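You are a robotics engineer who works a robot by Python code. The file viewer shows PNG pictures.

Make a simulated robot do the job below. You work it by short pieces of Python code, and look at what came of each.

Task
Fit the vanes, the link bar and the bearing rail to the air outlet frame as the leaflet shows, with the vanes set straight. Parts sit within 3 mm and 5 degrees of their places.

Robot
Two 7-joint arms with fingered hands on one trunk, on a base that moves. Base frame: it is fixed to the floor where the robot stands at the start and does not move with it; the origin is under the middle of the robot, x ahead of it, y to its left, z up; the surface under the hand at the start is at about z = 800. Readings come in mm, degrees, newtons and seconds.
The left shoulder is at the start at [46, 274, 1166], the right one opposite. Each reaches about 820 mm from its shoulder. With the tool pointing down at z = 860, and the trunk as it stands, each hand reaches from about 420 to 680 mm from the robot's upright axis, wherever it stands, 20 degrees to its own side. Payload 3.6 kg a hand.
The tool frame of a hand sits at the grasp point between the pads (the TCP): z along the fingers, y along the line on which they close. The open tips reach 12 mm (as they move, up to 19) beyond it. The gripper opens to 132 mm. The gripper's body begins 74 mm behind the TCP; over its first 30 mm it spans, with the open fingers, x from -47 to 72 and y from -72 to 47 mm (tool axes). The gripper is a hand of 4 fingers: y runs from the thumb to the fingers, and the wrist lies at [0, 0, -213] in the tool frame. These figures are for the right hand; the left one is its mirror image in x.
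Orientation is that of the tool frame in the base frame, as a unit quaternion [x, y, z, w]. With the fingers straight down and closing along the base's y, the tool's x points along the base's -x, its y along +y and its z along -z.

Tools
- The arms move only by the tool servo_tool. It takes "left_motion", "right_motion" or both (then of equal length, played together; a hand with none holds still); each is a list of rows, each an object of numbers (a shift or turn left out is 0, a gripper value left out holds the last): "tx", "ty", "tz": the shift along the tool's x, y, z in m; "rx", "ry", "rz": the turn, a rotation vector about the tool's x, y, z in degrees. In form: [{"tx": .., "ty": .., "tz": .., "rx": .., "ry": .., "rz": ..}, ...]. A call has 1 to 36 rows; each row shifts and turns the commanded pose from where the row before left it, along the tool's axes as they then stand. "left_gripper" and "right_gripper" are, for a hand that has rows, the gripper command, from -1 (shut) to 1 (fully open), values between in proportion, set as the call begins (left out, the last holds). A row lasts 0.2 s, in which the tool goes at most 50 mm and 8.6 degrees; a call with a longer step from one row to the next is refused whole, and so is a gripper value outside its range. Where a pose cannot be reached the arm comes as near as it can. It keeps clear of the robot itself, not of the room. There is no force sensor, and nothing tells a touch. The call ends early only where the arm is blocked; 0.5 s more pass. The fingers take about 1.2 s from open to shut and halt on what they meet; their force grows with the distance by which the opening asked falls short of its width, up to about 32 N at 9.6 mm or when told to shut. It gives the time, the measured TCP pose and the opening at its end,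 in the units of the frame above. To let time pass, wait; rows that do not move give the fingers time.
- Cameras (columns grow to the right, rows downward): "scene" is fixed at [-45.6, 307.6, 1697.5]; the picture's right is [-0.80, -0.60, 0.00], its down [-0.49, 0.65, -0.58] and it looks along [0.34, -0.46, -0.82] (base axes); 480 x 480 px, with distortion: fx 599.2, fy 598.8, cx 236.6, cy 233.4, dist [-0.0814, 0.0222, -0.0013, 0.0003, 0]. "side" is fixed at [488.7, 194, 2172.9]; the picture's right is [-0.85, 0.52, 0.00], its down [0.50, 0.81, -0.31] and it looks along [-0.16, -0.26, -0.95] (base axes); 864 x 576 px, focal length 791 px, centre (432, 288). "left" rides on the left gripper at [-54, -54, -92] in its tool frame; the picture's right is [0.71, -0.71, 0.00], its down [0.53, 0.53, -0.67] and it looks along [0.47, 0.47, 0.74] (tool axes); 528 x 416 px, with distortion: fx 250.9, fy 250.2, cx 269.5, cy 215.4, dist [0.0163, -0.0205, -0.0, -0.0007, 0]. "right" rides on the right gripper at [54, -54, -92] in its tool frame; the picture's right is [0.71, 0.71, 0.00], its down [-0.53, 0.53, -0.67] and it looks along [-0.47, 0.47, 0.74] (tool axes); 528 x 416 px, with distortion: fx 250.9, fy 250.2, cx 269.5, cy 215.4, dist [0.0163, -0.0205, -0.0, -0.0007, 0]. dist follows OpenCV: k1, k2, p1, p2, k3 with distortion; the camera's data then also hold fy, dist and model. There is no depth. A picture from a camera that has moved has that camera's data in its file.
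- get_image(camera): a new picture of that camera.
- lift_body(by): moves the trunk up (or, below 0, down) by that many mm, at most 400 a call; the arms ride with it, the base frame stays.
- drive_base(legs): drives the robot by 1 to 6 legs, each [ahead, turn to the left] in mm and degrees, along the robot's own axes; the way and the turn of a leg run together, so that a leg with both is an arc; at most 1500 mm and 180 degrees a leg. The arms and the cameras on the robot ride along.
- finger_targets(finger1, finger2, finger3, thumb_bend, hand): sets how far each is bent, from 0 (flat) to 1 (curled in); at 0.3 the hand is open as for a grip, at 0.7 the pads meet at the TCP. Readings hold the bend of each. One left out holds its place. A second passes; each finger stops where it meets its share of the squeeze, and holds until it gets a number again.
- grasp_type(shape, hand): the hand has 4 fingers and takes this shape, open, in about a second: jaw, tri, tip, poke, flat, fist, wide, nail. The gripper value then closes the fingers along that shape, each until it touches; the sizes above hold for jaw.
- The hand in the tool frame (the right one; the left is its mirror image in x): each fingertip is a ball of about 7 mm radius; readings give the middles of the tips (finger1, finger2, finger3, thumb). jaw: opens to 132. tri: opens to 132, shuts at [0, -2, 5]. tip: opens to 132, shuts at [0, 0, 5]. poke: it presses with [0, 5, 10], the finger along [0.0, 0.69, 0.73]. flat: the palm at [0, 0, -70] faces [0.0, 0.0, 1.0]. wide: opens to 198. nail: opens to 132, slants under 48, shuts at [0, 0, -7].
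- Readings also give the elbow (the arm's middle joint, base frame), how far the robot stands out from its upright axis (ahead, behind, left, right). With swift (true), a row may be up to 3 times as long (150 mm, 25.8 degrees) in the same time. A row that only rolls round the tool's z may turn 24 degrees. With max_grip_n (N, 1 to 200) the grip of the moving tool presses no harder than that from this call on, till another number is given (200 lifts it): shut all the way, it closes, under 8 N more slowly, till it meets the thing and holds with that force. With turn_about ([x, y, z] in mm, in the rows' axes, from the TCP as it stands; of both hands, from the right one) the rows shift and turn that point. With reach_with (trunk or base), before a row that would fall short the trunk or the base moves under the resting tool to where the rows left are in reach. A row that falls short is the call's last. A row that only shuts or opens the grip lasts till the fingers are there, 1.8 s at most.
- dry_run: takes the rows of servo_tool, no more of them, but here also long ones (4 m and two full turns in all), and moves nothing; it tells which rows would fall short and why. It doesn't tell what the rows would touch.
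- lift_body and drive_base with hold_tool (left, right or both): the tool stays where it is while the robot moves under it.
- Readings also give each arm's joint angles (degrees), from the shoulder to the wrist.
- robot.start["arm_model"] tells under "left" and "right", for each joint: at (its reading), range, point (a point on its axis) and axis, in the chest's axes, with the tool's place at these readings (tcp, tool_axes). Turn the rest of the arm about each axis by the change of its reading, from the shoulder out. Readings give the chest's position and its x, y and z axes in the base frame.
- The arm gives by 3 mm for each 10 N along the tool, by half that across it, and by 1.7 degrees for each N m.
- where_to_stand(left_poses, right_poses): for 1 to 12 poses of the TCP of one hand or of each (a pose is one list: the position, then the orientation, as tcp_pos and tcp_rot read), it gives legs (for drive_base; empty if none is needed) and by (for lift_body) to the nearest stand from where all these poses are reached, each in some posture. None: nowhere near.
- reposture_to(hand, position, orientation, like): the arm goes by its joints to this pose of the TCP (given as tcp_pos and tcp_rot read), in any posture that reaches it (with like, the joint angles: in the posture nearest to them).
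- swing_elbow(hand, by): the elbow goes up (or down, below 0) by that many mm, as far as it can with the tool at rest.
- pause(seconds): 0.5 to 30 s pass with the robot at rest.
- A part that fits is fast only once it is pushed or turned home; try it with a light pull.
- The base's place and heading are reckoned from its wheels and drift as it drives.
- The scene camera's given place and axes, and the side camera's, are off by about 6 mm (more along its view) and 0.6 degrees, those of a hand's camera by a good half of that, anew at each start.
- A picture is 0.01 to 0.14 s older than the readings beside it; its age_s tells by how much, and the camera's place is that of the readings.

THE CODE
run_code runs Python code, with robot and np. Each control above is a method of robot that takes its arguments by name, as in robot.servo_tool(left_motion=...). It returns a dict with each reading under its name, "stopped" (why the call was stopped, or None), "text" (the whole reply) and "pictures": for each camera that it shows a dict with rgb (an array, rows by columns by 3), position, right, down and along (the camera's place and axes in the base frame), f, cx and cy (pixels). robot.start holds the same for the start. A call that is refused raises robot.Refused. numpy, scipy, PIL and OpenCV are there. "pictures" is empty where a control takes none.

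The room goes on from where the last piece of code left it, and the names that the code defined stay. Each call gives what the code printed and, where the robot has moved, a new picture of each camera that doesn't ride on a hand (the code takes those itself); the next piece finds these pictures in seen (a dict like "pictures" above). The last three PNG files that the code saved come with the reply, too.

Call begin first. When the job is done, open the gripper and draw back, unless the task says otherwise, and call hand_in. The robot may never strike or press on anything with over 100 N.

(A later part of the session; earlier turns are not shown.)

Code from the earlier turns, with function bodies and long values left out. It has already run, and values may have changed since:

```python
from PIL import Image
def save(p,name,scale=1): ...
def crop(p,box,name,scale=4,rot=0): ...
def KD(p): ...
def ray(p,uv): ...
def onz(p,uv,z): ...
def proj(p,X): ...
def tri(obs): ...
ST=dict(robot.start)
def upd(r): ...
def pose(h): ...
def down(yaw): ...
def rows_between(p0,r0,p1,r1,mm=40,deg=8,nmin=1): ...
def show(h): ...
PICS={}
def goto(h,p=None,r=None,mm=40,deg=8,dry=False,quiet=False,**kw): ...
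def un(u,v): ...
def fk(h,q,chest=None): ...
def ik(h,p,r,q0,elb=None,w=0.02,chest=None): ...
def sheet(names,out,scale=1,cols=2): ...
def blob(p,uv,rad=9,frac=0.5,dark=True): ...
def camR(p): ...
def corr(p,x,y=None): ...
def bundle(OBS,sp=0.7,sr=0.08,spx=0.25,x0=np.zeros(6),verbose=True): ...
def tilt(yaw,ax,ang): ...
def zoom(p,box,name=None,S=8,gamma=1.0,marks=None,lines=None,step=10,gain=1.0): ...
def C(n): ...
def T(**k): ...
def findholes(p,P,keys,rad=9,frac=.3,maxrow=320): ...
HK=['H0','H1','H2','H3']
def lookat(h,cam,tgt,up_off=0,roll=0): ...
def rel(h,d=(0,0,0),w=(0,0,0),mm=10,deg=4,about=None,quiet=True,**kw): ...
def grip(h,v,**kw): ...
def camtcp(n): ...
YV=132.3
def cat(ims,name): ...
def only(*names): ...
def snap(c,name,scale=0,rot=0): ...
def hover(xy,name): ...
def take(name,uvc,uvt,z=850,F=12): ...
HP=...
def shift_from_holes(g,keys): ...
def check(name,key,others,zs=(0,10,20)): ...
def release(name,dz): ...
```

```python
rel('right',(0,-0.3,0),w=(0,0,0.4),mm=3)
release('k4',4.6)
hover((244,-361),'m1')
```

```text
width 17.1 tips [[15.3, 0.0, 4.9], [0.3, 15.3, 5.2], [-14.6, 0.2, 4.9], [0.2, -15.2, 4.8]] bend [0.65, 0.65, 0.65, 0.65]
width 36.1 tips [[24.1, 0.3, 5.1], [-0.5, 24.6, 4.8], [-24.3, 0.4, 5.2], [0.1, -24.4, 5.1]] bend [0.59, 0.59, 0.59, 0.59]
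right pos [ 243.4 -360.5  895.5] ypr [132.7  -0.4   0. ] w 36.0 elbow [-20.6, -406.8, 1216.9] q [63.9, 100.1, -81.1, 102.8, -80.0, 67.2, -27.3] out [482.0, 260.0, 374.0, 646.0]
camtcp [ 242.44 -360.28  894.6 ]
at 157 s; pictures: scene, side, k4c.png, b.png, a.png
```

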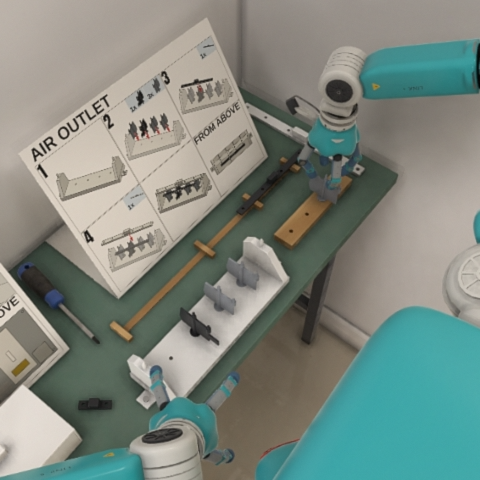

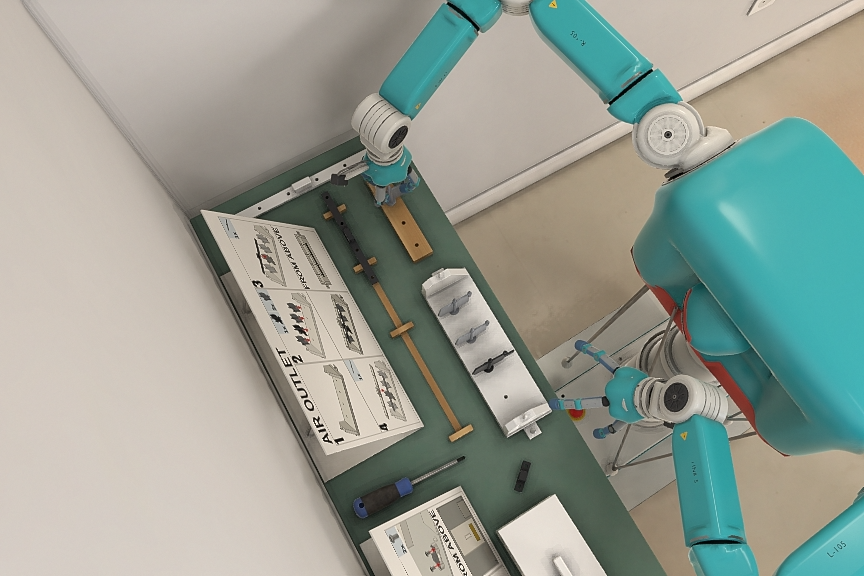

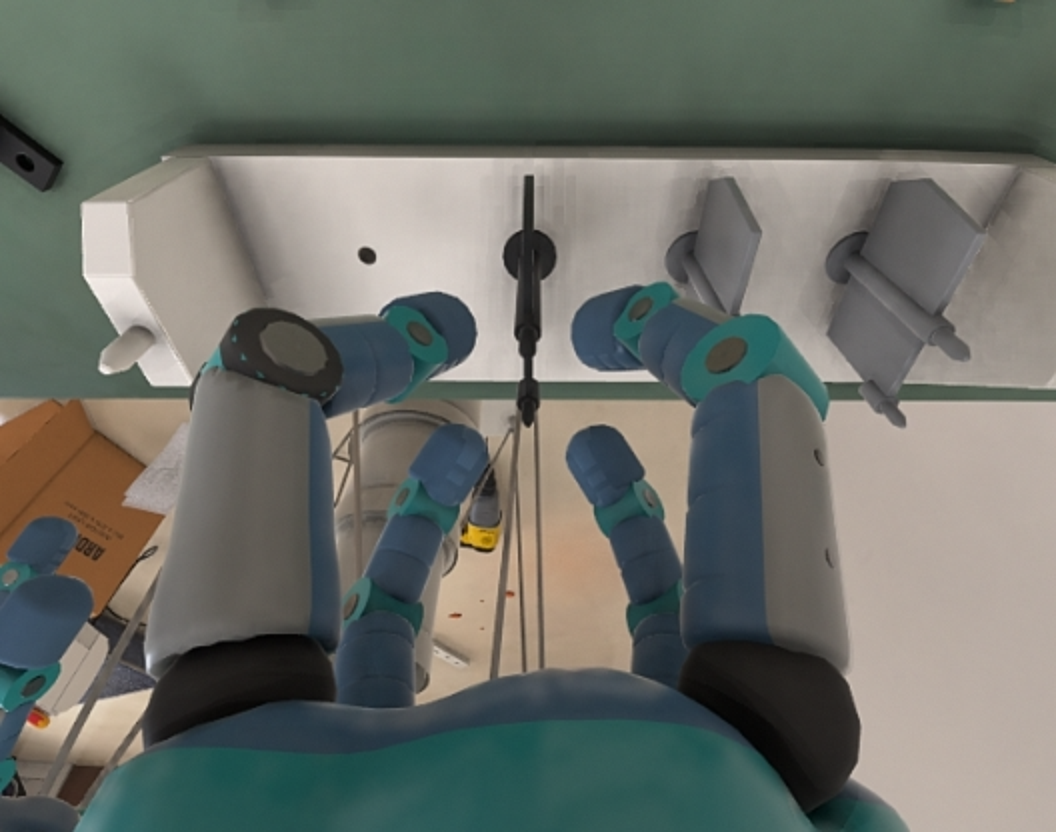

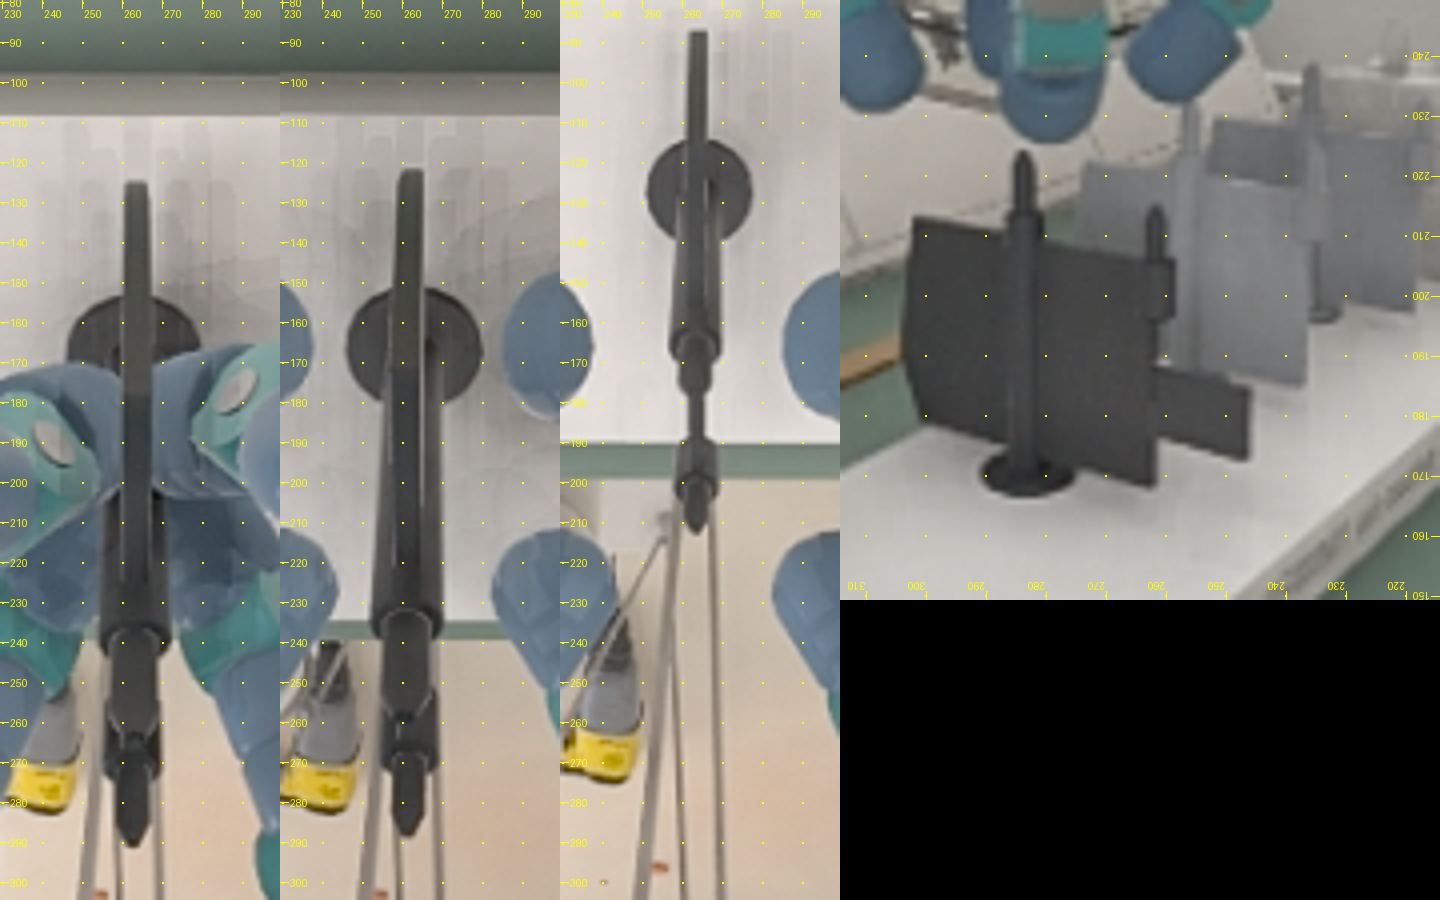

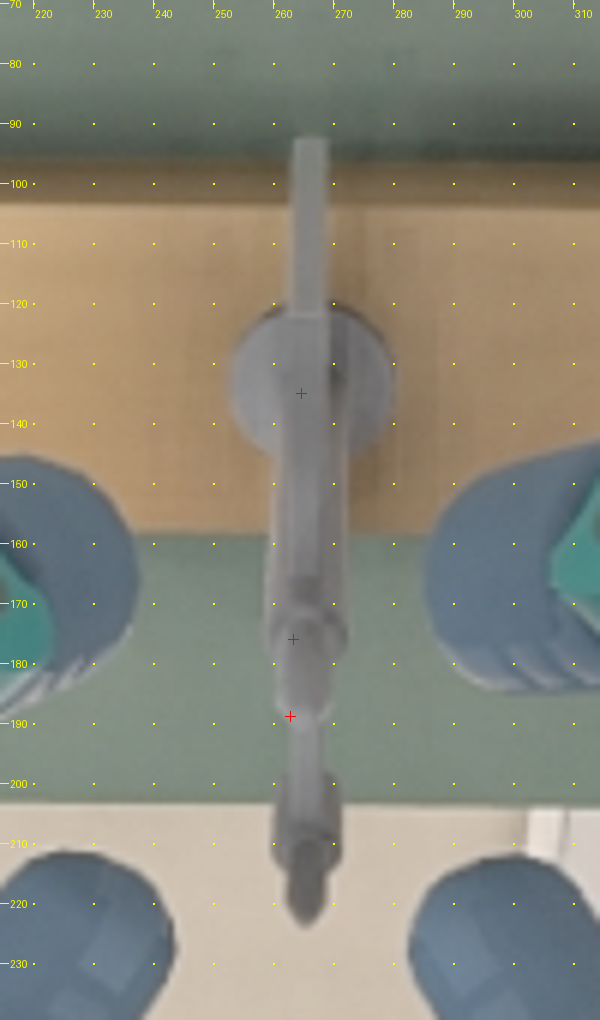

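```python
rel('left',(-25,25,10),mm=30,quiet=False)
take('m1',(266.5,133.5),(265,188.3))
Image.open('a.png').save('b.png')
goto('right',[265,59,960],down(YV),mm=30,quiet=True)
goto('right',[265,59,872],down(YV),mm=15)
def check0(name,zs=(0,10,20)):
    snap('right',name); snap('left',name+'L'); g=C(name); t=camtcp(name)[0]; print(t,ST['clock'])
    a=zoom(g,(225,110,305,305),None,5,0.6)
    u,v=proj(PICS[name+'L'],HP['H0'])[0].astype(int)
    b=zoom(PICS[name+'L'],(u-38,v-20,u+38,v+68),None,11,0.7).rotate(180)
    cat([a,b],'a.png')
check0('m2')
```

```text
left pos [135.2 154.3 918.9] ypr [172.   22.8  24.8] w 131.9 elbow [222.4, 486.0, 1171.0] q [91.2, 30.0, -90.0, 140.0, 45.1, -68.5, 35.9] out [482.0, 260.0, 389.0, 646.0]
offset [ 0.72 -1.19]
[ 244.51 -359.83  850.03]
width 5.4 tips [[8.9, 0.3, 4.1], [0.4, 8.9, 4.9], [-8.2, 0.0, 4.6], [0.2, -8.3, 5.0]] bend [0.69, 0.69, 0.7, 0.68]
164.1
!! SHORT 4.1 0.2 ["right joints allow a turn about the tool's z of: [130.0, -210.0]"]
right pos [264.4  58.6 871.5] ypr [132.1   0.3  -0.2] w 4.7 elbow [207.7, -217.3, 1143.3] q [81.3, 42.9, -82.1, 110.4, -96.4, 79.3, 42.2] out [504.0, 259.0, 389.0, 457.0]
[265.24  59.59 870.51] 169.3
at 169 s; pictures: scene, side, b.png, a.png
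```

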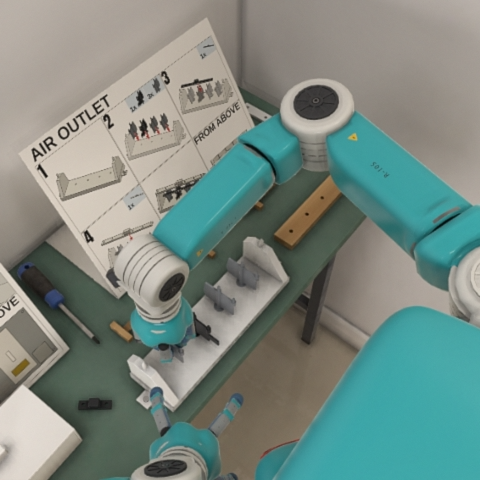

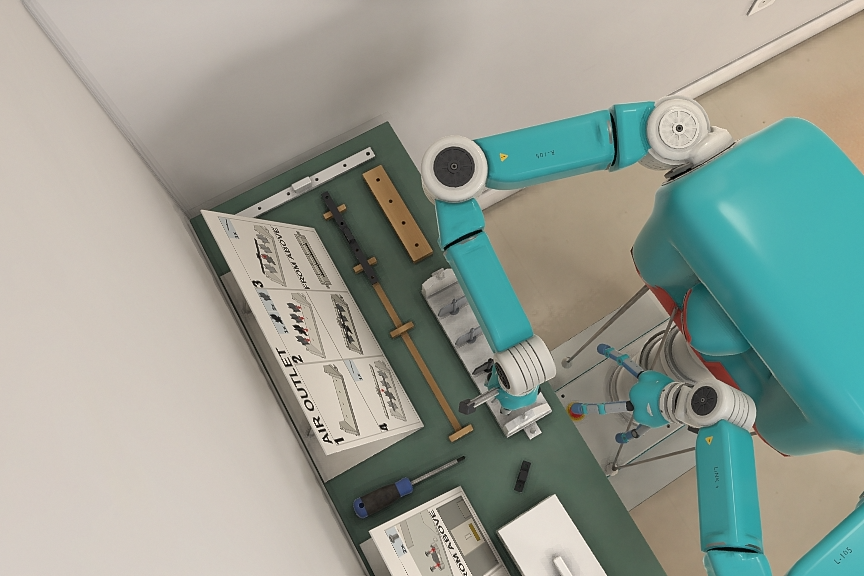

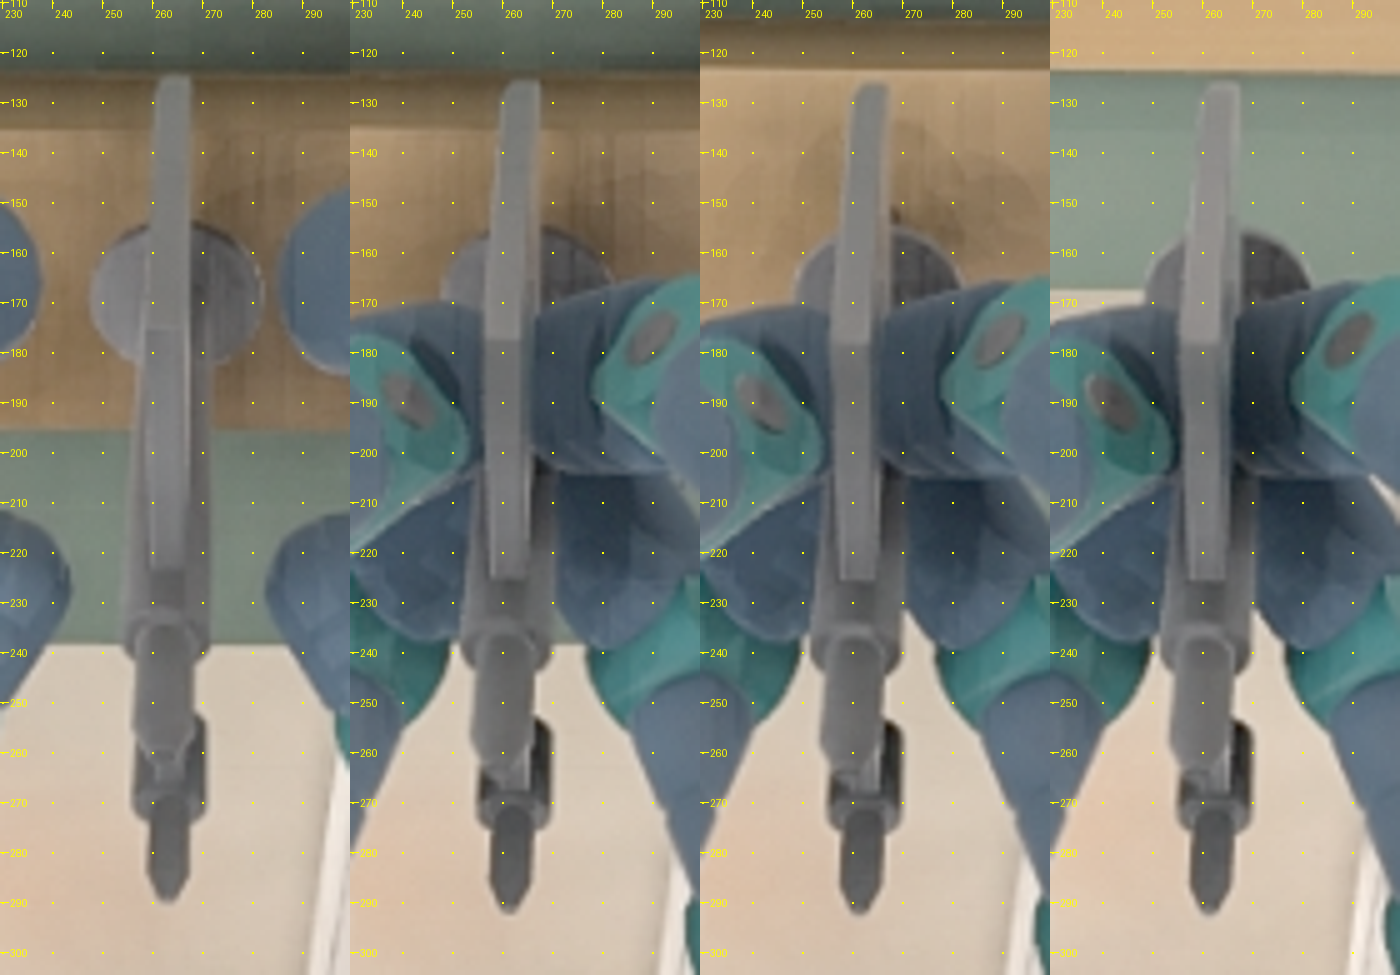

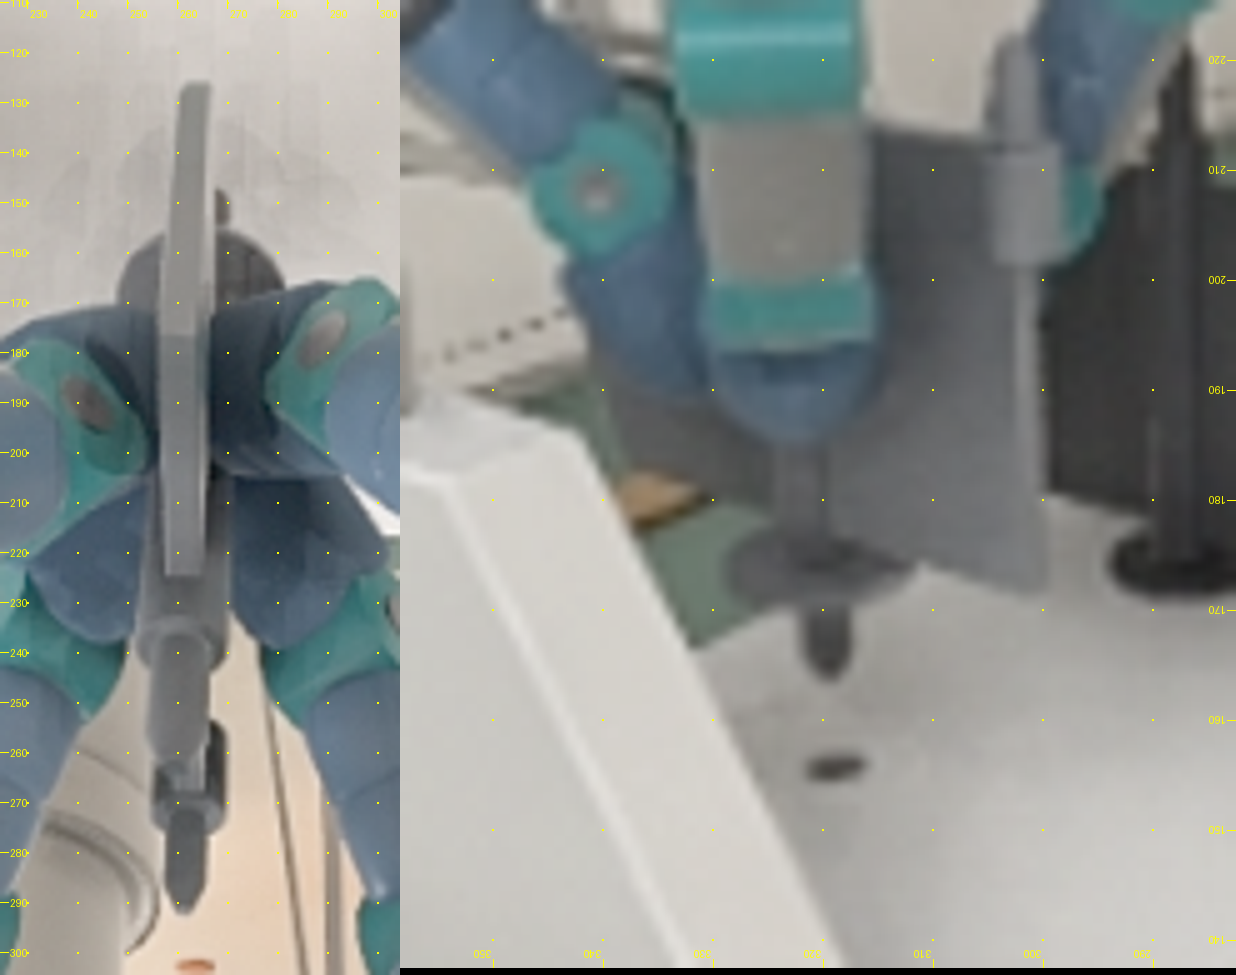

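```python
rel('right',(0,0,-6),mm=3)
rel('right',(0,0,-11.5),mm=3)
check0('m3')
```

```text
[265.17  60.19 854.18] 171.5
at 172 s; pictures: scene, side, a.png
```

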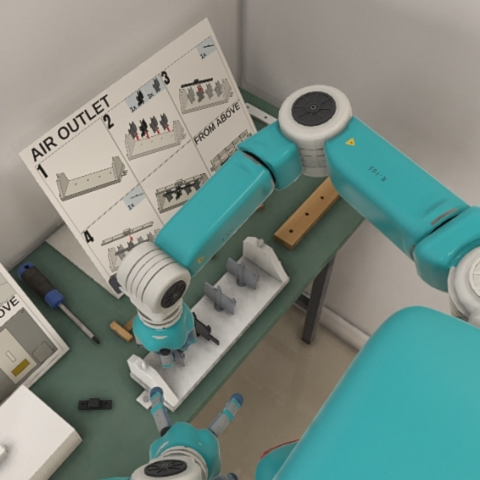

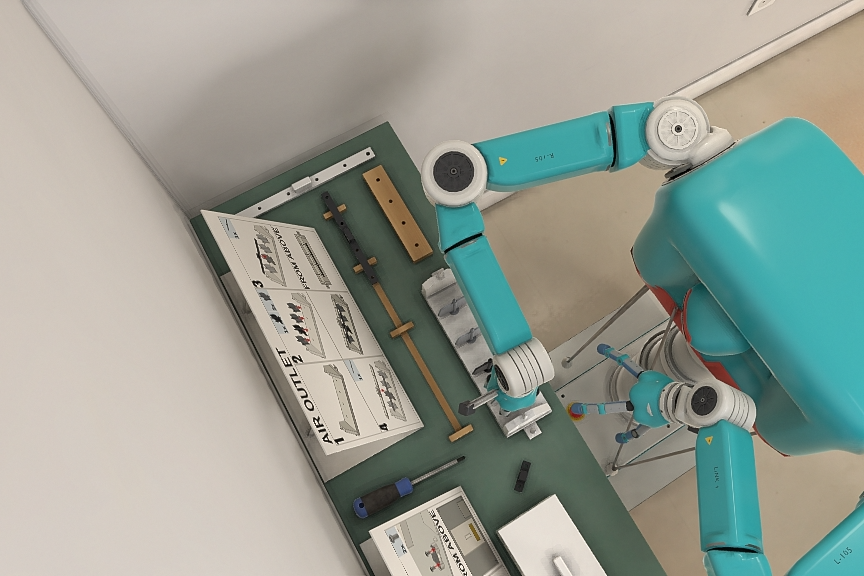

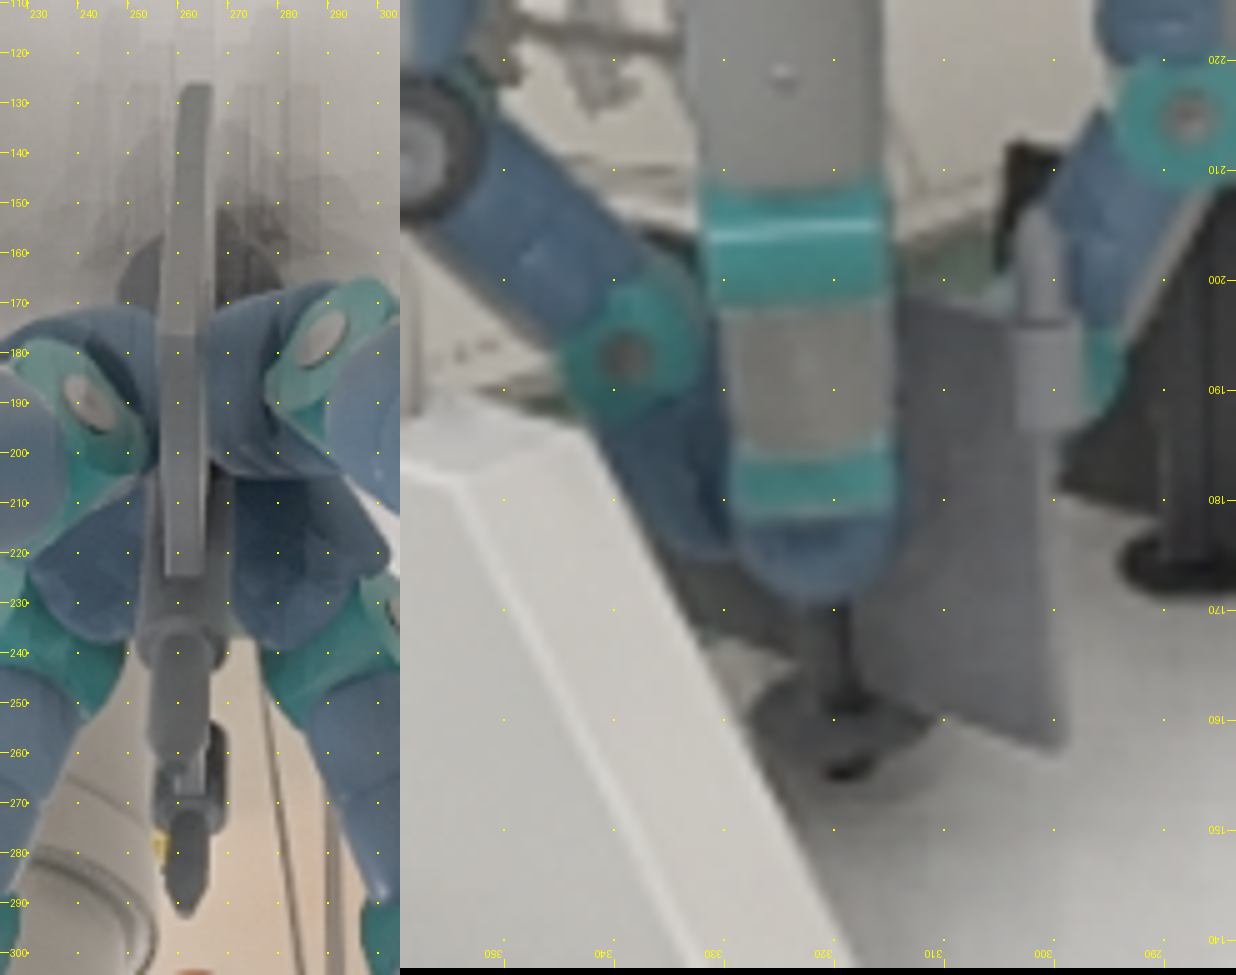

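```python
rel('right',(0,-0.6,0),mm=3)
release('m4',4.5)
goto('right',[240,-30,935],down(YV),quiet=True); snap('right','s1',2)
goto('right',[240,0,935],down(YV),quiet=True); snap('right','s2')
goto('right',[240,-60,935],down(YV),quiet=True); snap('right','s3')
zoom(PICS['s1'],(110,60,420,200),'a.png',4,0.6)
```

```text
width 15.3 tips [[13.9, 0.0, 4.8], [-0.3, 14.3, 5.1], [-14.4, -0.2, 4.8], [-0.2, -14.1, 5.0]] bend [0.65, 0.66, 0.66, 0.65]
width 35.3 tips [[23.8, -0.2, 5.5], [-0.2, 24.7, 5.4], [-24.1, 0.6, 4.5], [0.0, -24.8, 5.5]] bend [0.59, 0.59, 0.59, 0.59]
at 180 s; pictures: scene, side, b.png, s1.png, a.png
```

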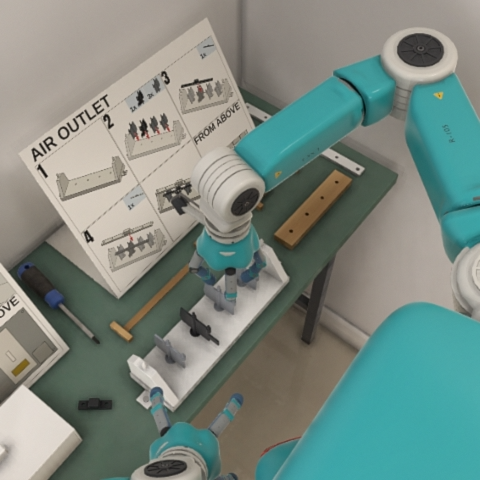

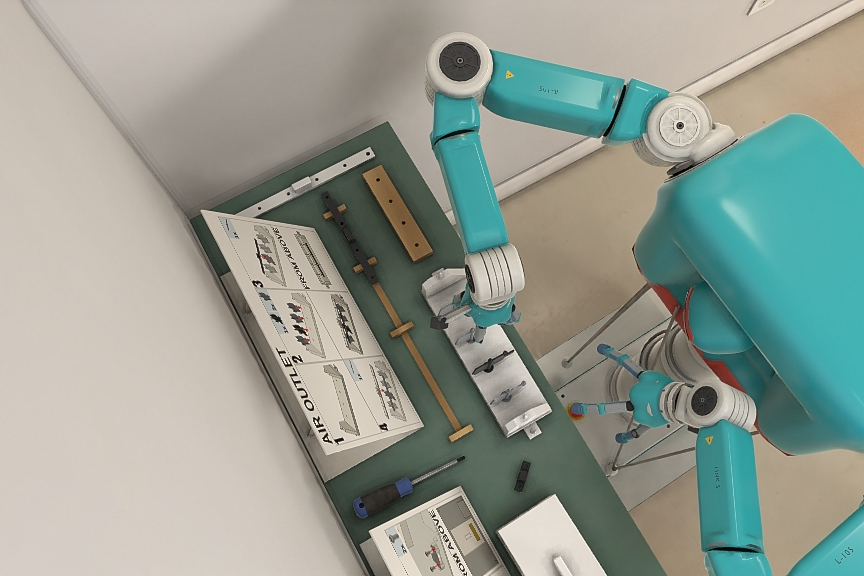

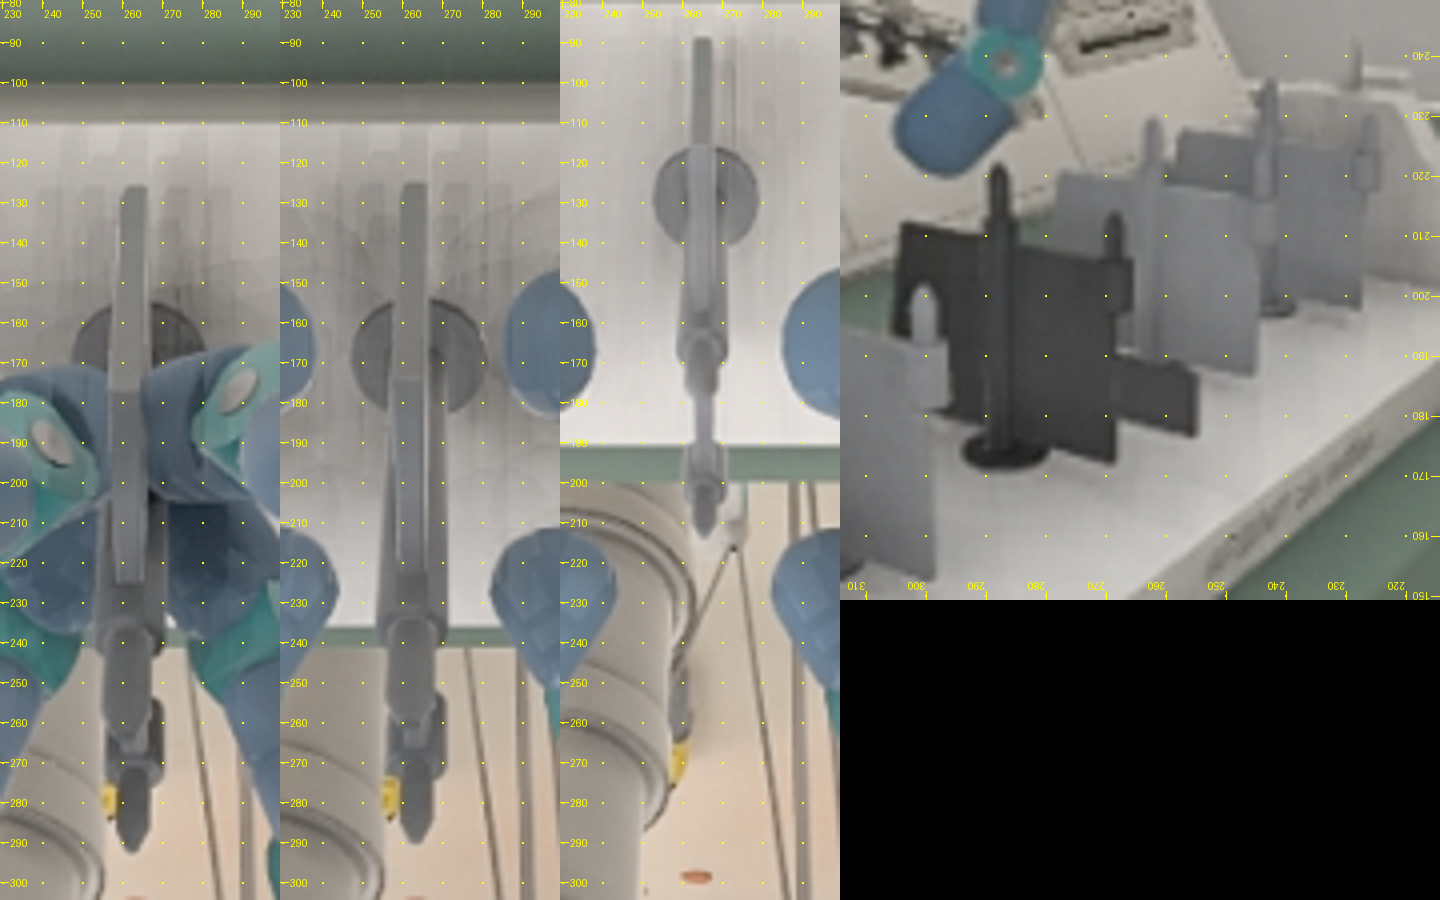

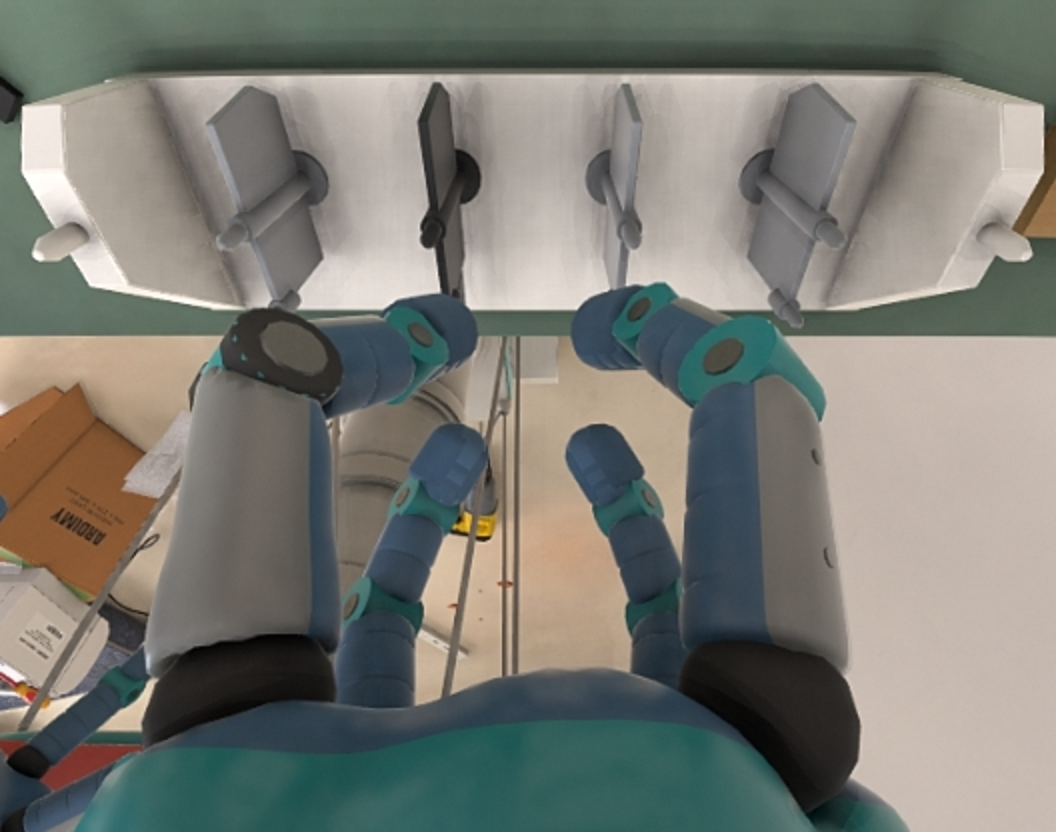

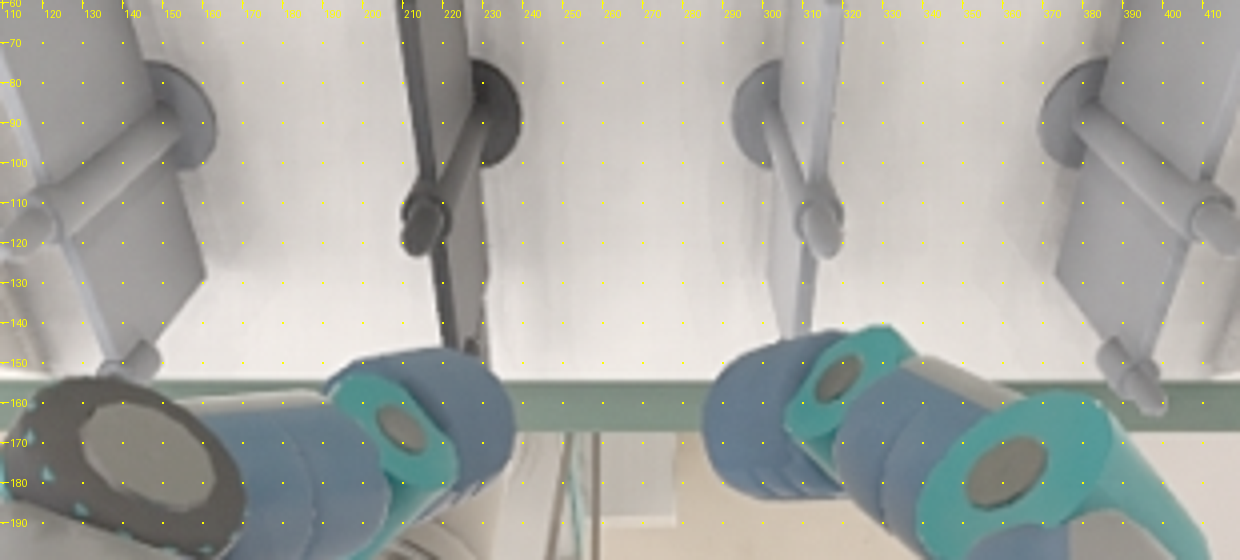

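```python
goto('right',[212,-30,940],down(YV),quiet=True); g=snap('right','s4'); g=C('s4')
EX=np.array([0.99883,-0.04827,0]); EY=np.array([0.04827,0.99883,0])
mk=[HP[k]-30*EX+[0,0,874.8-814.6] for k in HK]+[HP[k]+[0,0,881.3-814.6] for k in HK]
cat([zoom(g,(110,60,270,150),None,8,0.6,marks=proj(g,mk))],'a.png')
cat([zoom(g,(270,60,430,150),None,8,0.6,marks=proj(g,mk))],'b.png')
goto('right',[300,-330,950],down(YV),quiet=True)
goto('right',[325,-330,905],down(YV)); snap('right','b1',2)
```

```text
right pos [ 325.4 -328.8  904.9] ypr [132.2   0.1  -0. ] w 35.4 elbow [46.1, -385.8, 1184.6] q [65.4, 85.1, -73.2, 88.8, -83.0, 76.5, -24.5] out [564.0, 259.0, 389.0, 626.0]
at 184 s; pictures: scene, side, a.png, b.png, b1.png
```

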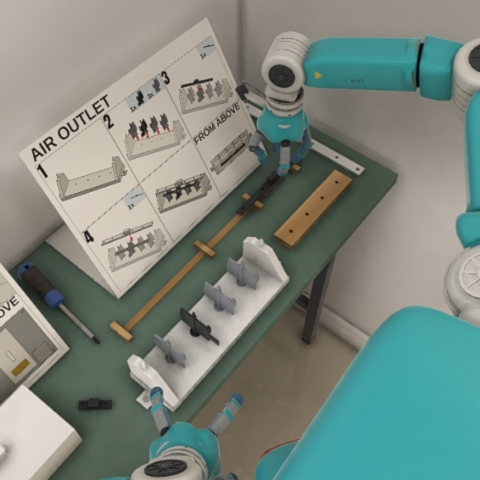

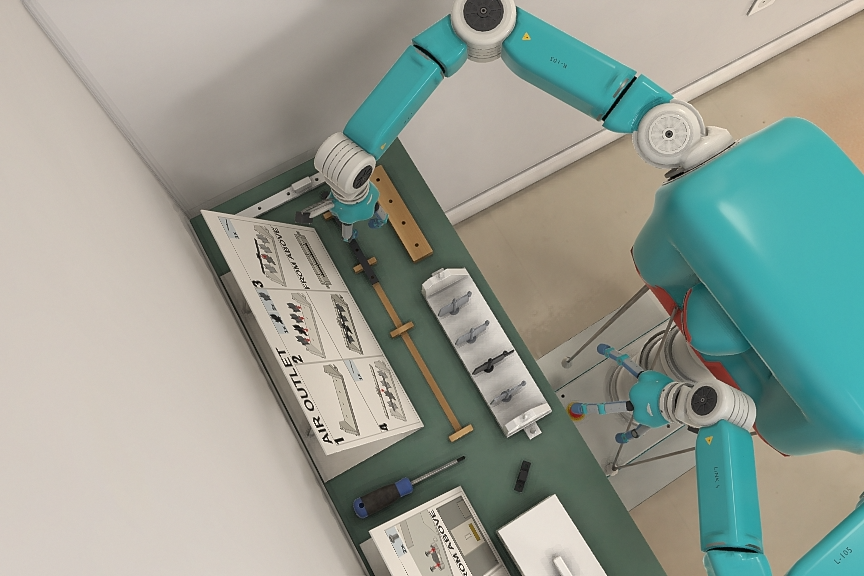

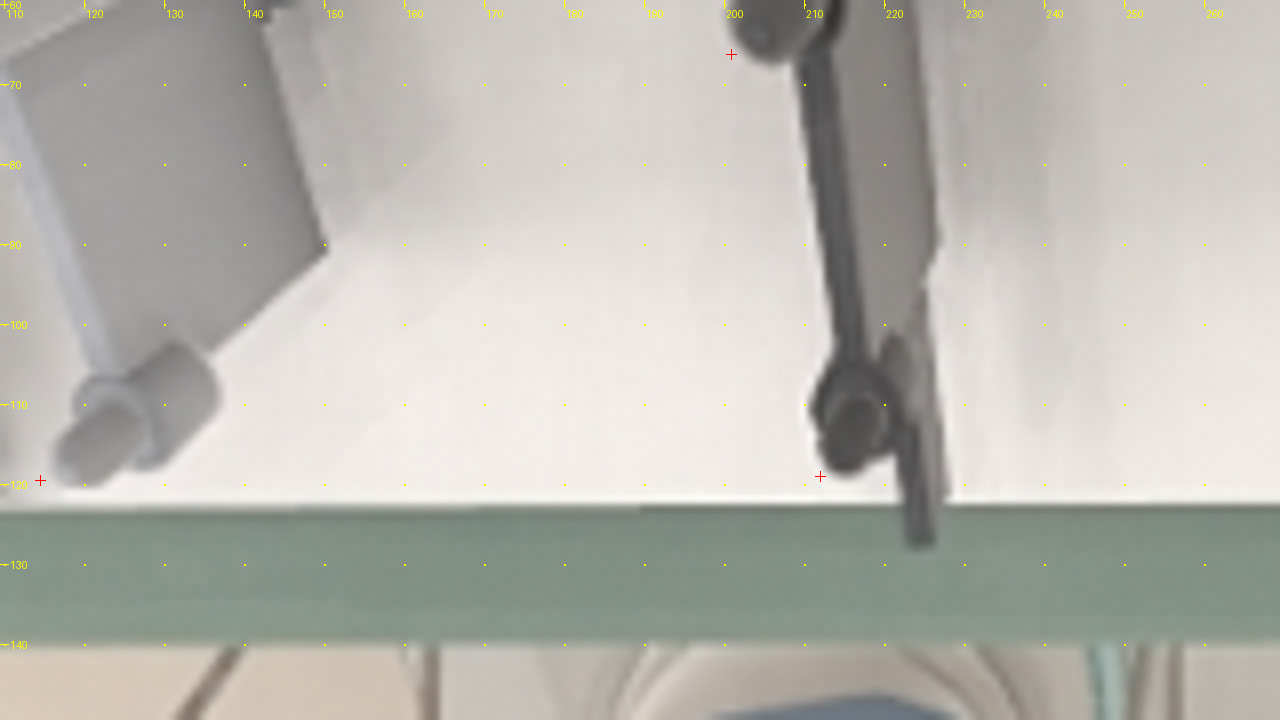

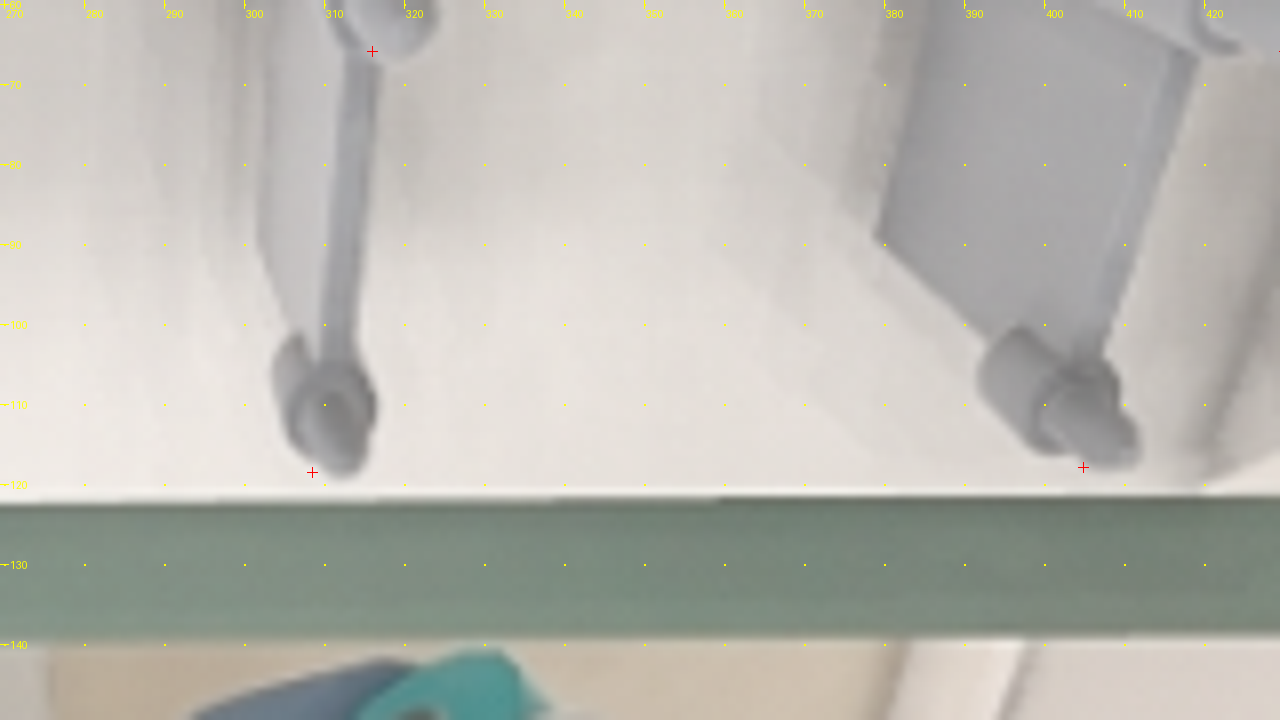

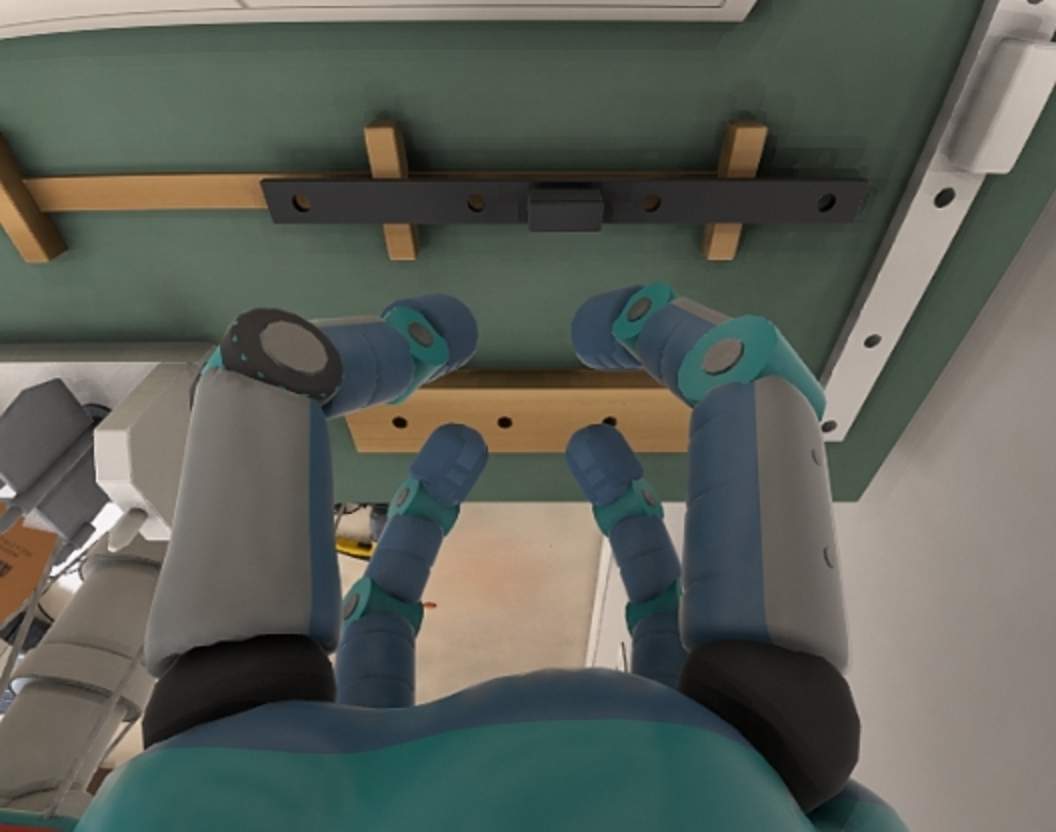

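```python
YB=87.2
goto('right',[310,-330,950],down(YB),quiet=True)
o=upd(robot.grasp_type(shape='tip',hand='right')); print(ST['right_fingertips'],ST['right_bend'])
grip('right',-0.45)
goto('right',[345,-340,900],down(YB)); snap('right','b2',2)
zoom(PICS['b1'],(220,75,345,130),'a.png',10,0.5)
```

```text
[[92.3, 0.2, -6.2], [0.1, 71.7, 6.7], [-89.2, -0.5, -2.3], [-0.1, -71.8, 5.4]] [0.1, 0.31, 0.12, 0.33]
width 35.8 tips [[95.3, 0.0, -8.9], [0.7, 20.4, 3.8], [-95.7, 0.0, -9.4], [-0.6, -22.5, 4.7]] bend [0.06, 0.63, 0.07, 0.58]
right pos [ 344.2 -339.8  899.8] ypr [86.8  0.2  0.1] w 37.2 elbow [63.2, -377.8, 1174.5] q [65.6, 81.6, -72.7, 81.9, -83.4, 77.5, 17.4] out [551.0, 258.0, 389.0, 621.0]
at 190 s; pictures: scene, side, b2.png, a.png
```

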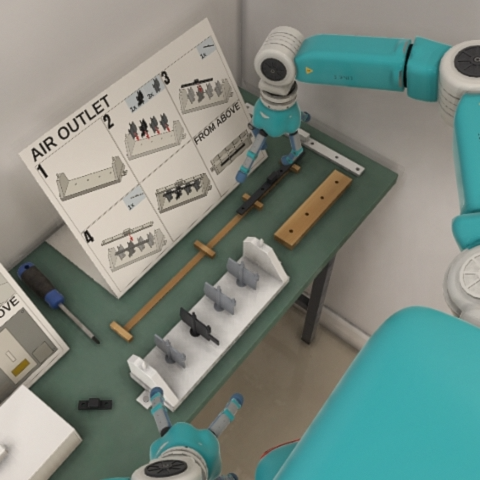

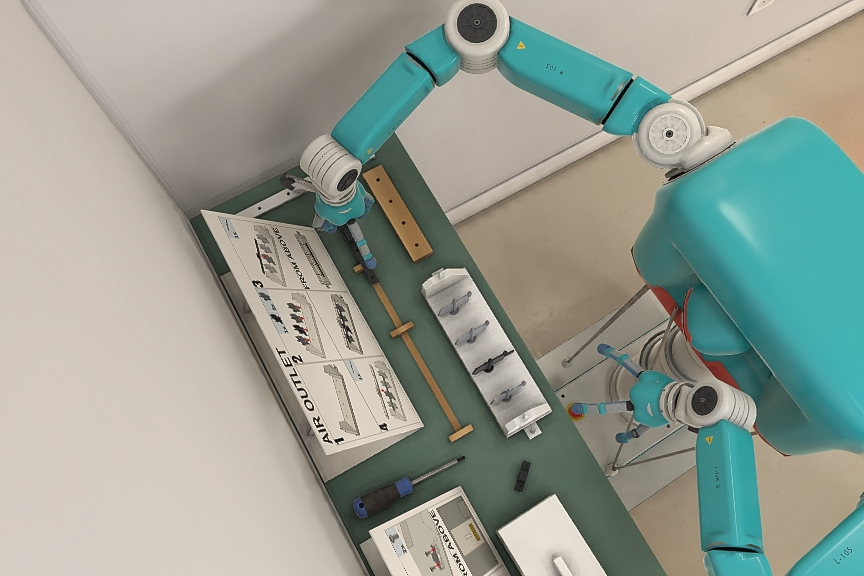

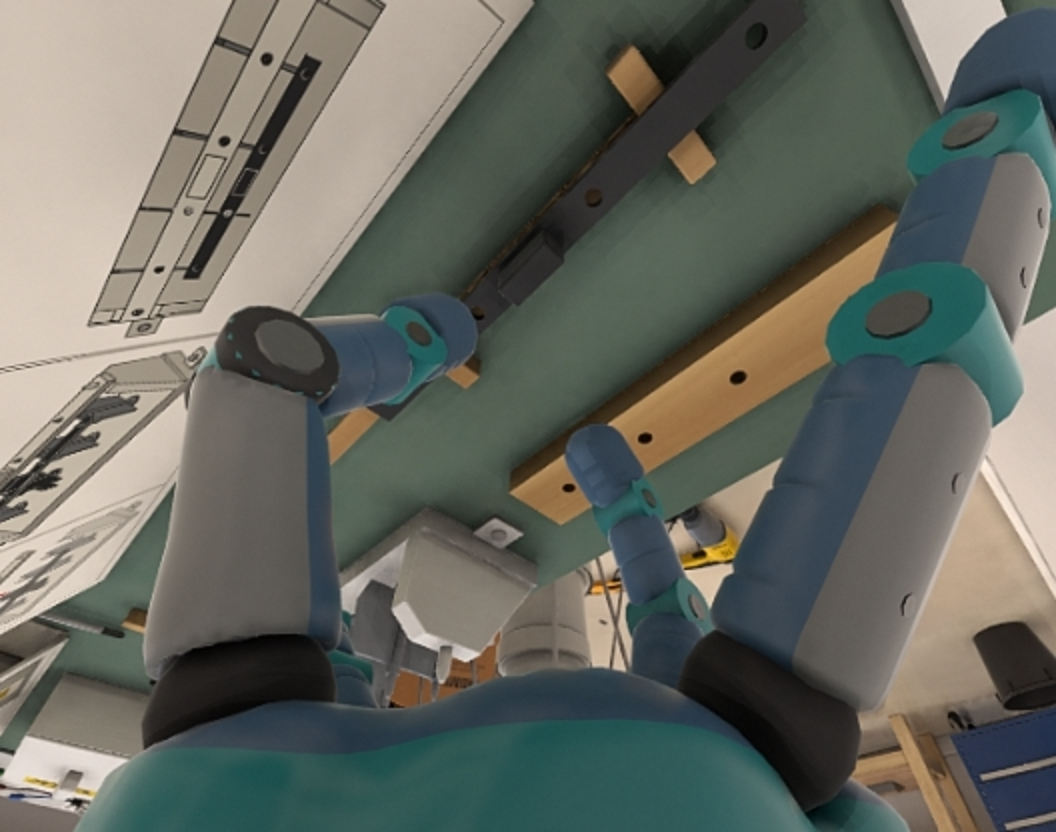

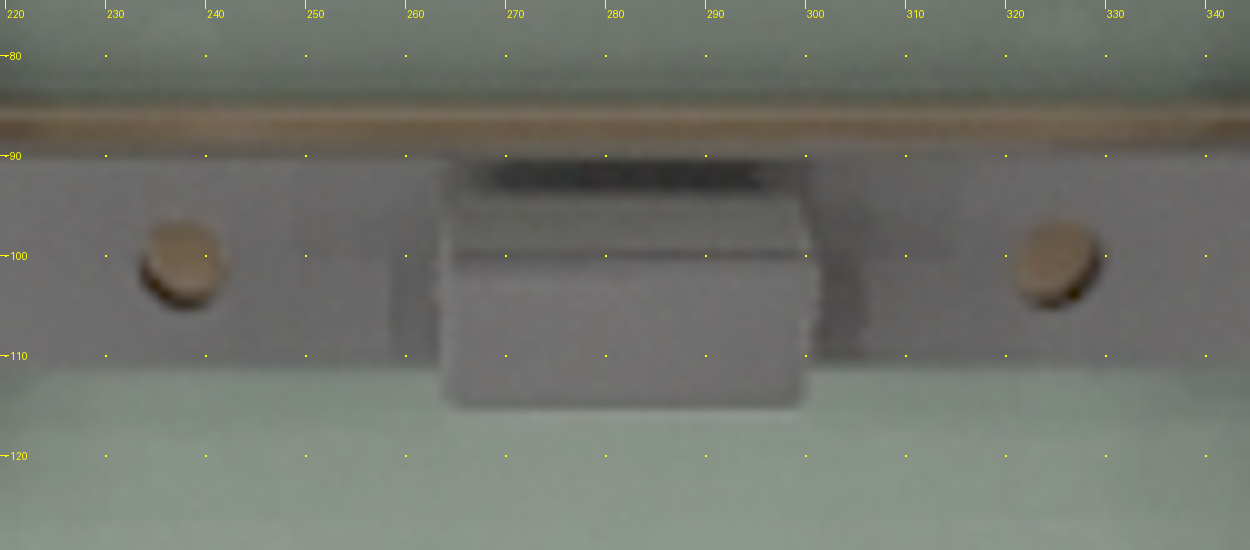

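```python
b1=C('b1'); b2=C('b2')
zoom(b2,(225,0,410,175),'a.png',7,0.5)
zoom(b1,(125,80,440,125),'b.png',4,0.5)
for z in (812,814,816,818):
    P=[onz(b1,uv,z) for uv in [(150.6,101),(237.8,100.8),(325.3,100.7),(412.8,100.8)]]
    print(z,np.round(P,1).tolist(),np.linalg.norm(P[0]-P[3]))
print(camtcp('b1')[0],camtcp('b2')[0])
```

```text
812 [[348.5, -248.7, 812.0], [345.8, -309.5, 812.0], [342.8, -370.8, 812.0], [339.8, -432.1, 812.0]] 183.6640813811783
814 [[349.1, -249.6, 814.0], [346.4, -309.8, 814.0], [343.5, -370.4, 814.0], [340.5, -431.1, 814.0]] 181.6761108089981
816 [[349.7, -250.5, 816.0], [347.0, -310.1, 816.0], [344.1, -370.0, 816.0], [341.1, -430.0, 816.0]] 179.68814023681787
818 [[350.3, -251.4, 818.0], [347.6, -310.3, 818.0], [344.8, -369.6, 818.0], [341.8, -428.9, 818.0]] 177.70016966463774
[ 325.66 -327.14  903.87] [ 344.67 -338.19  900.73]
at 190 s; pictures: a.png, b.png
```

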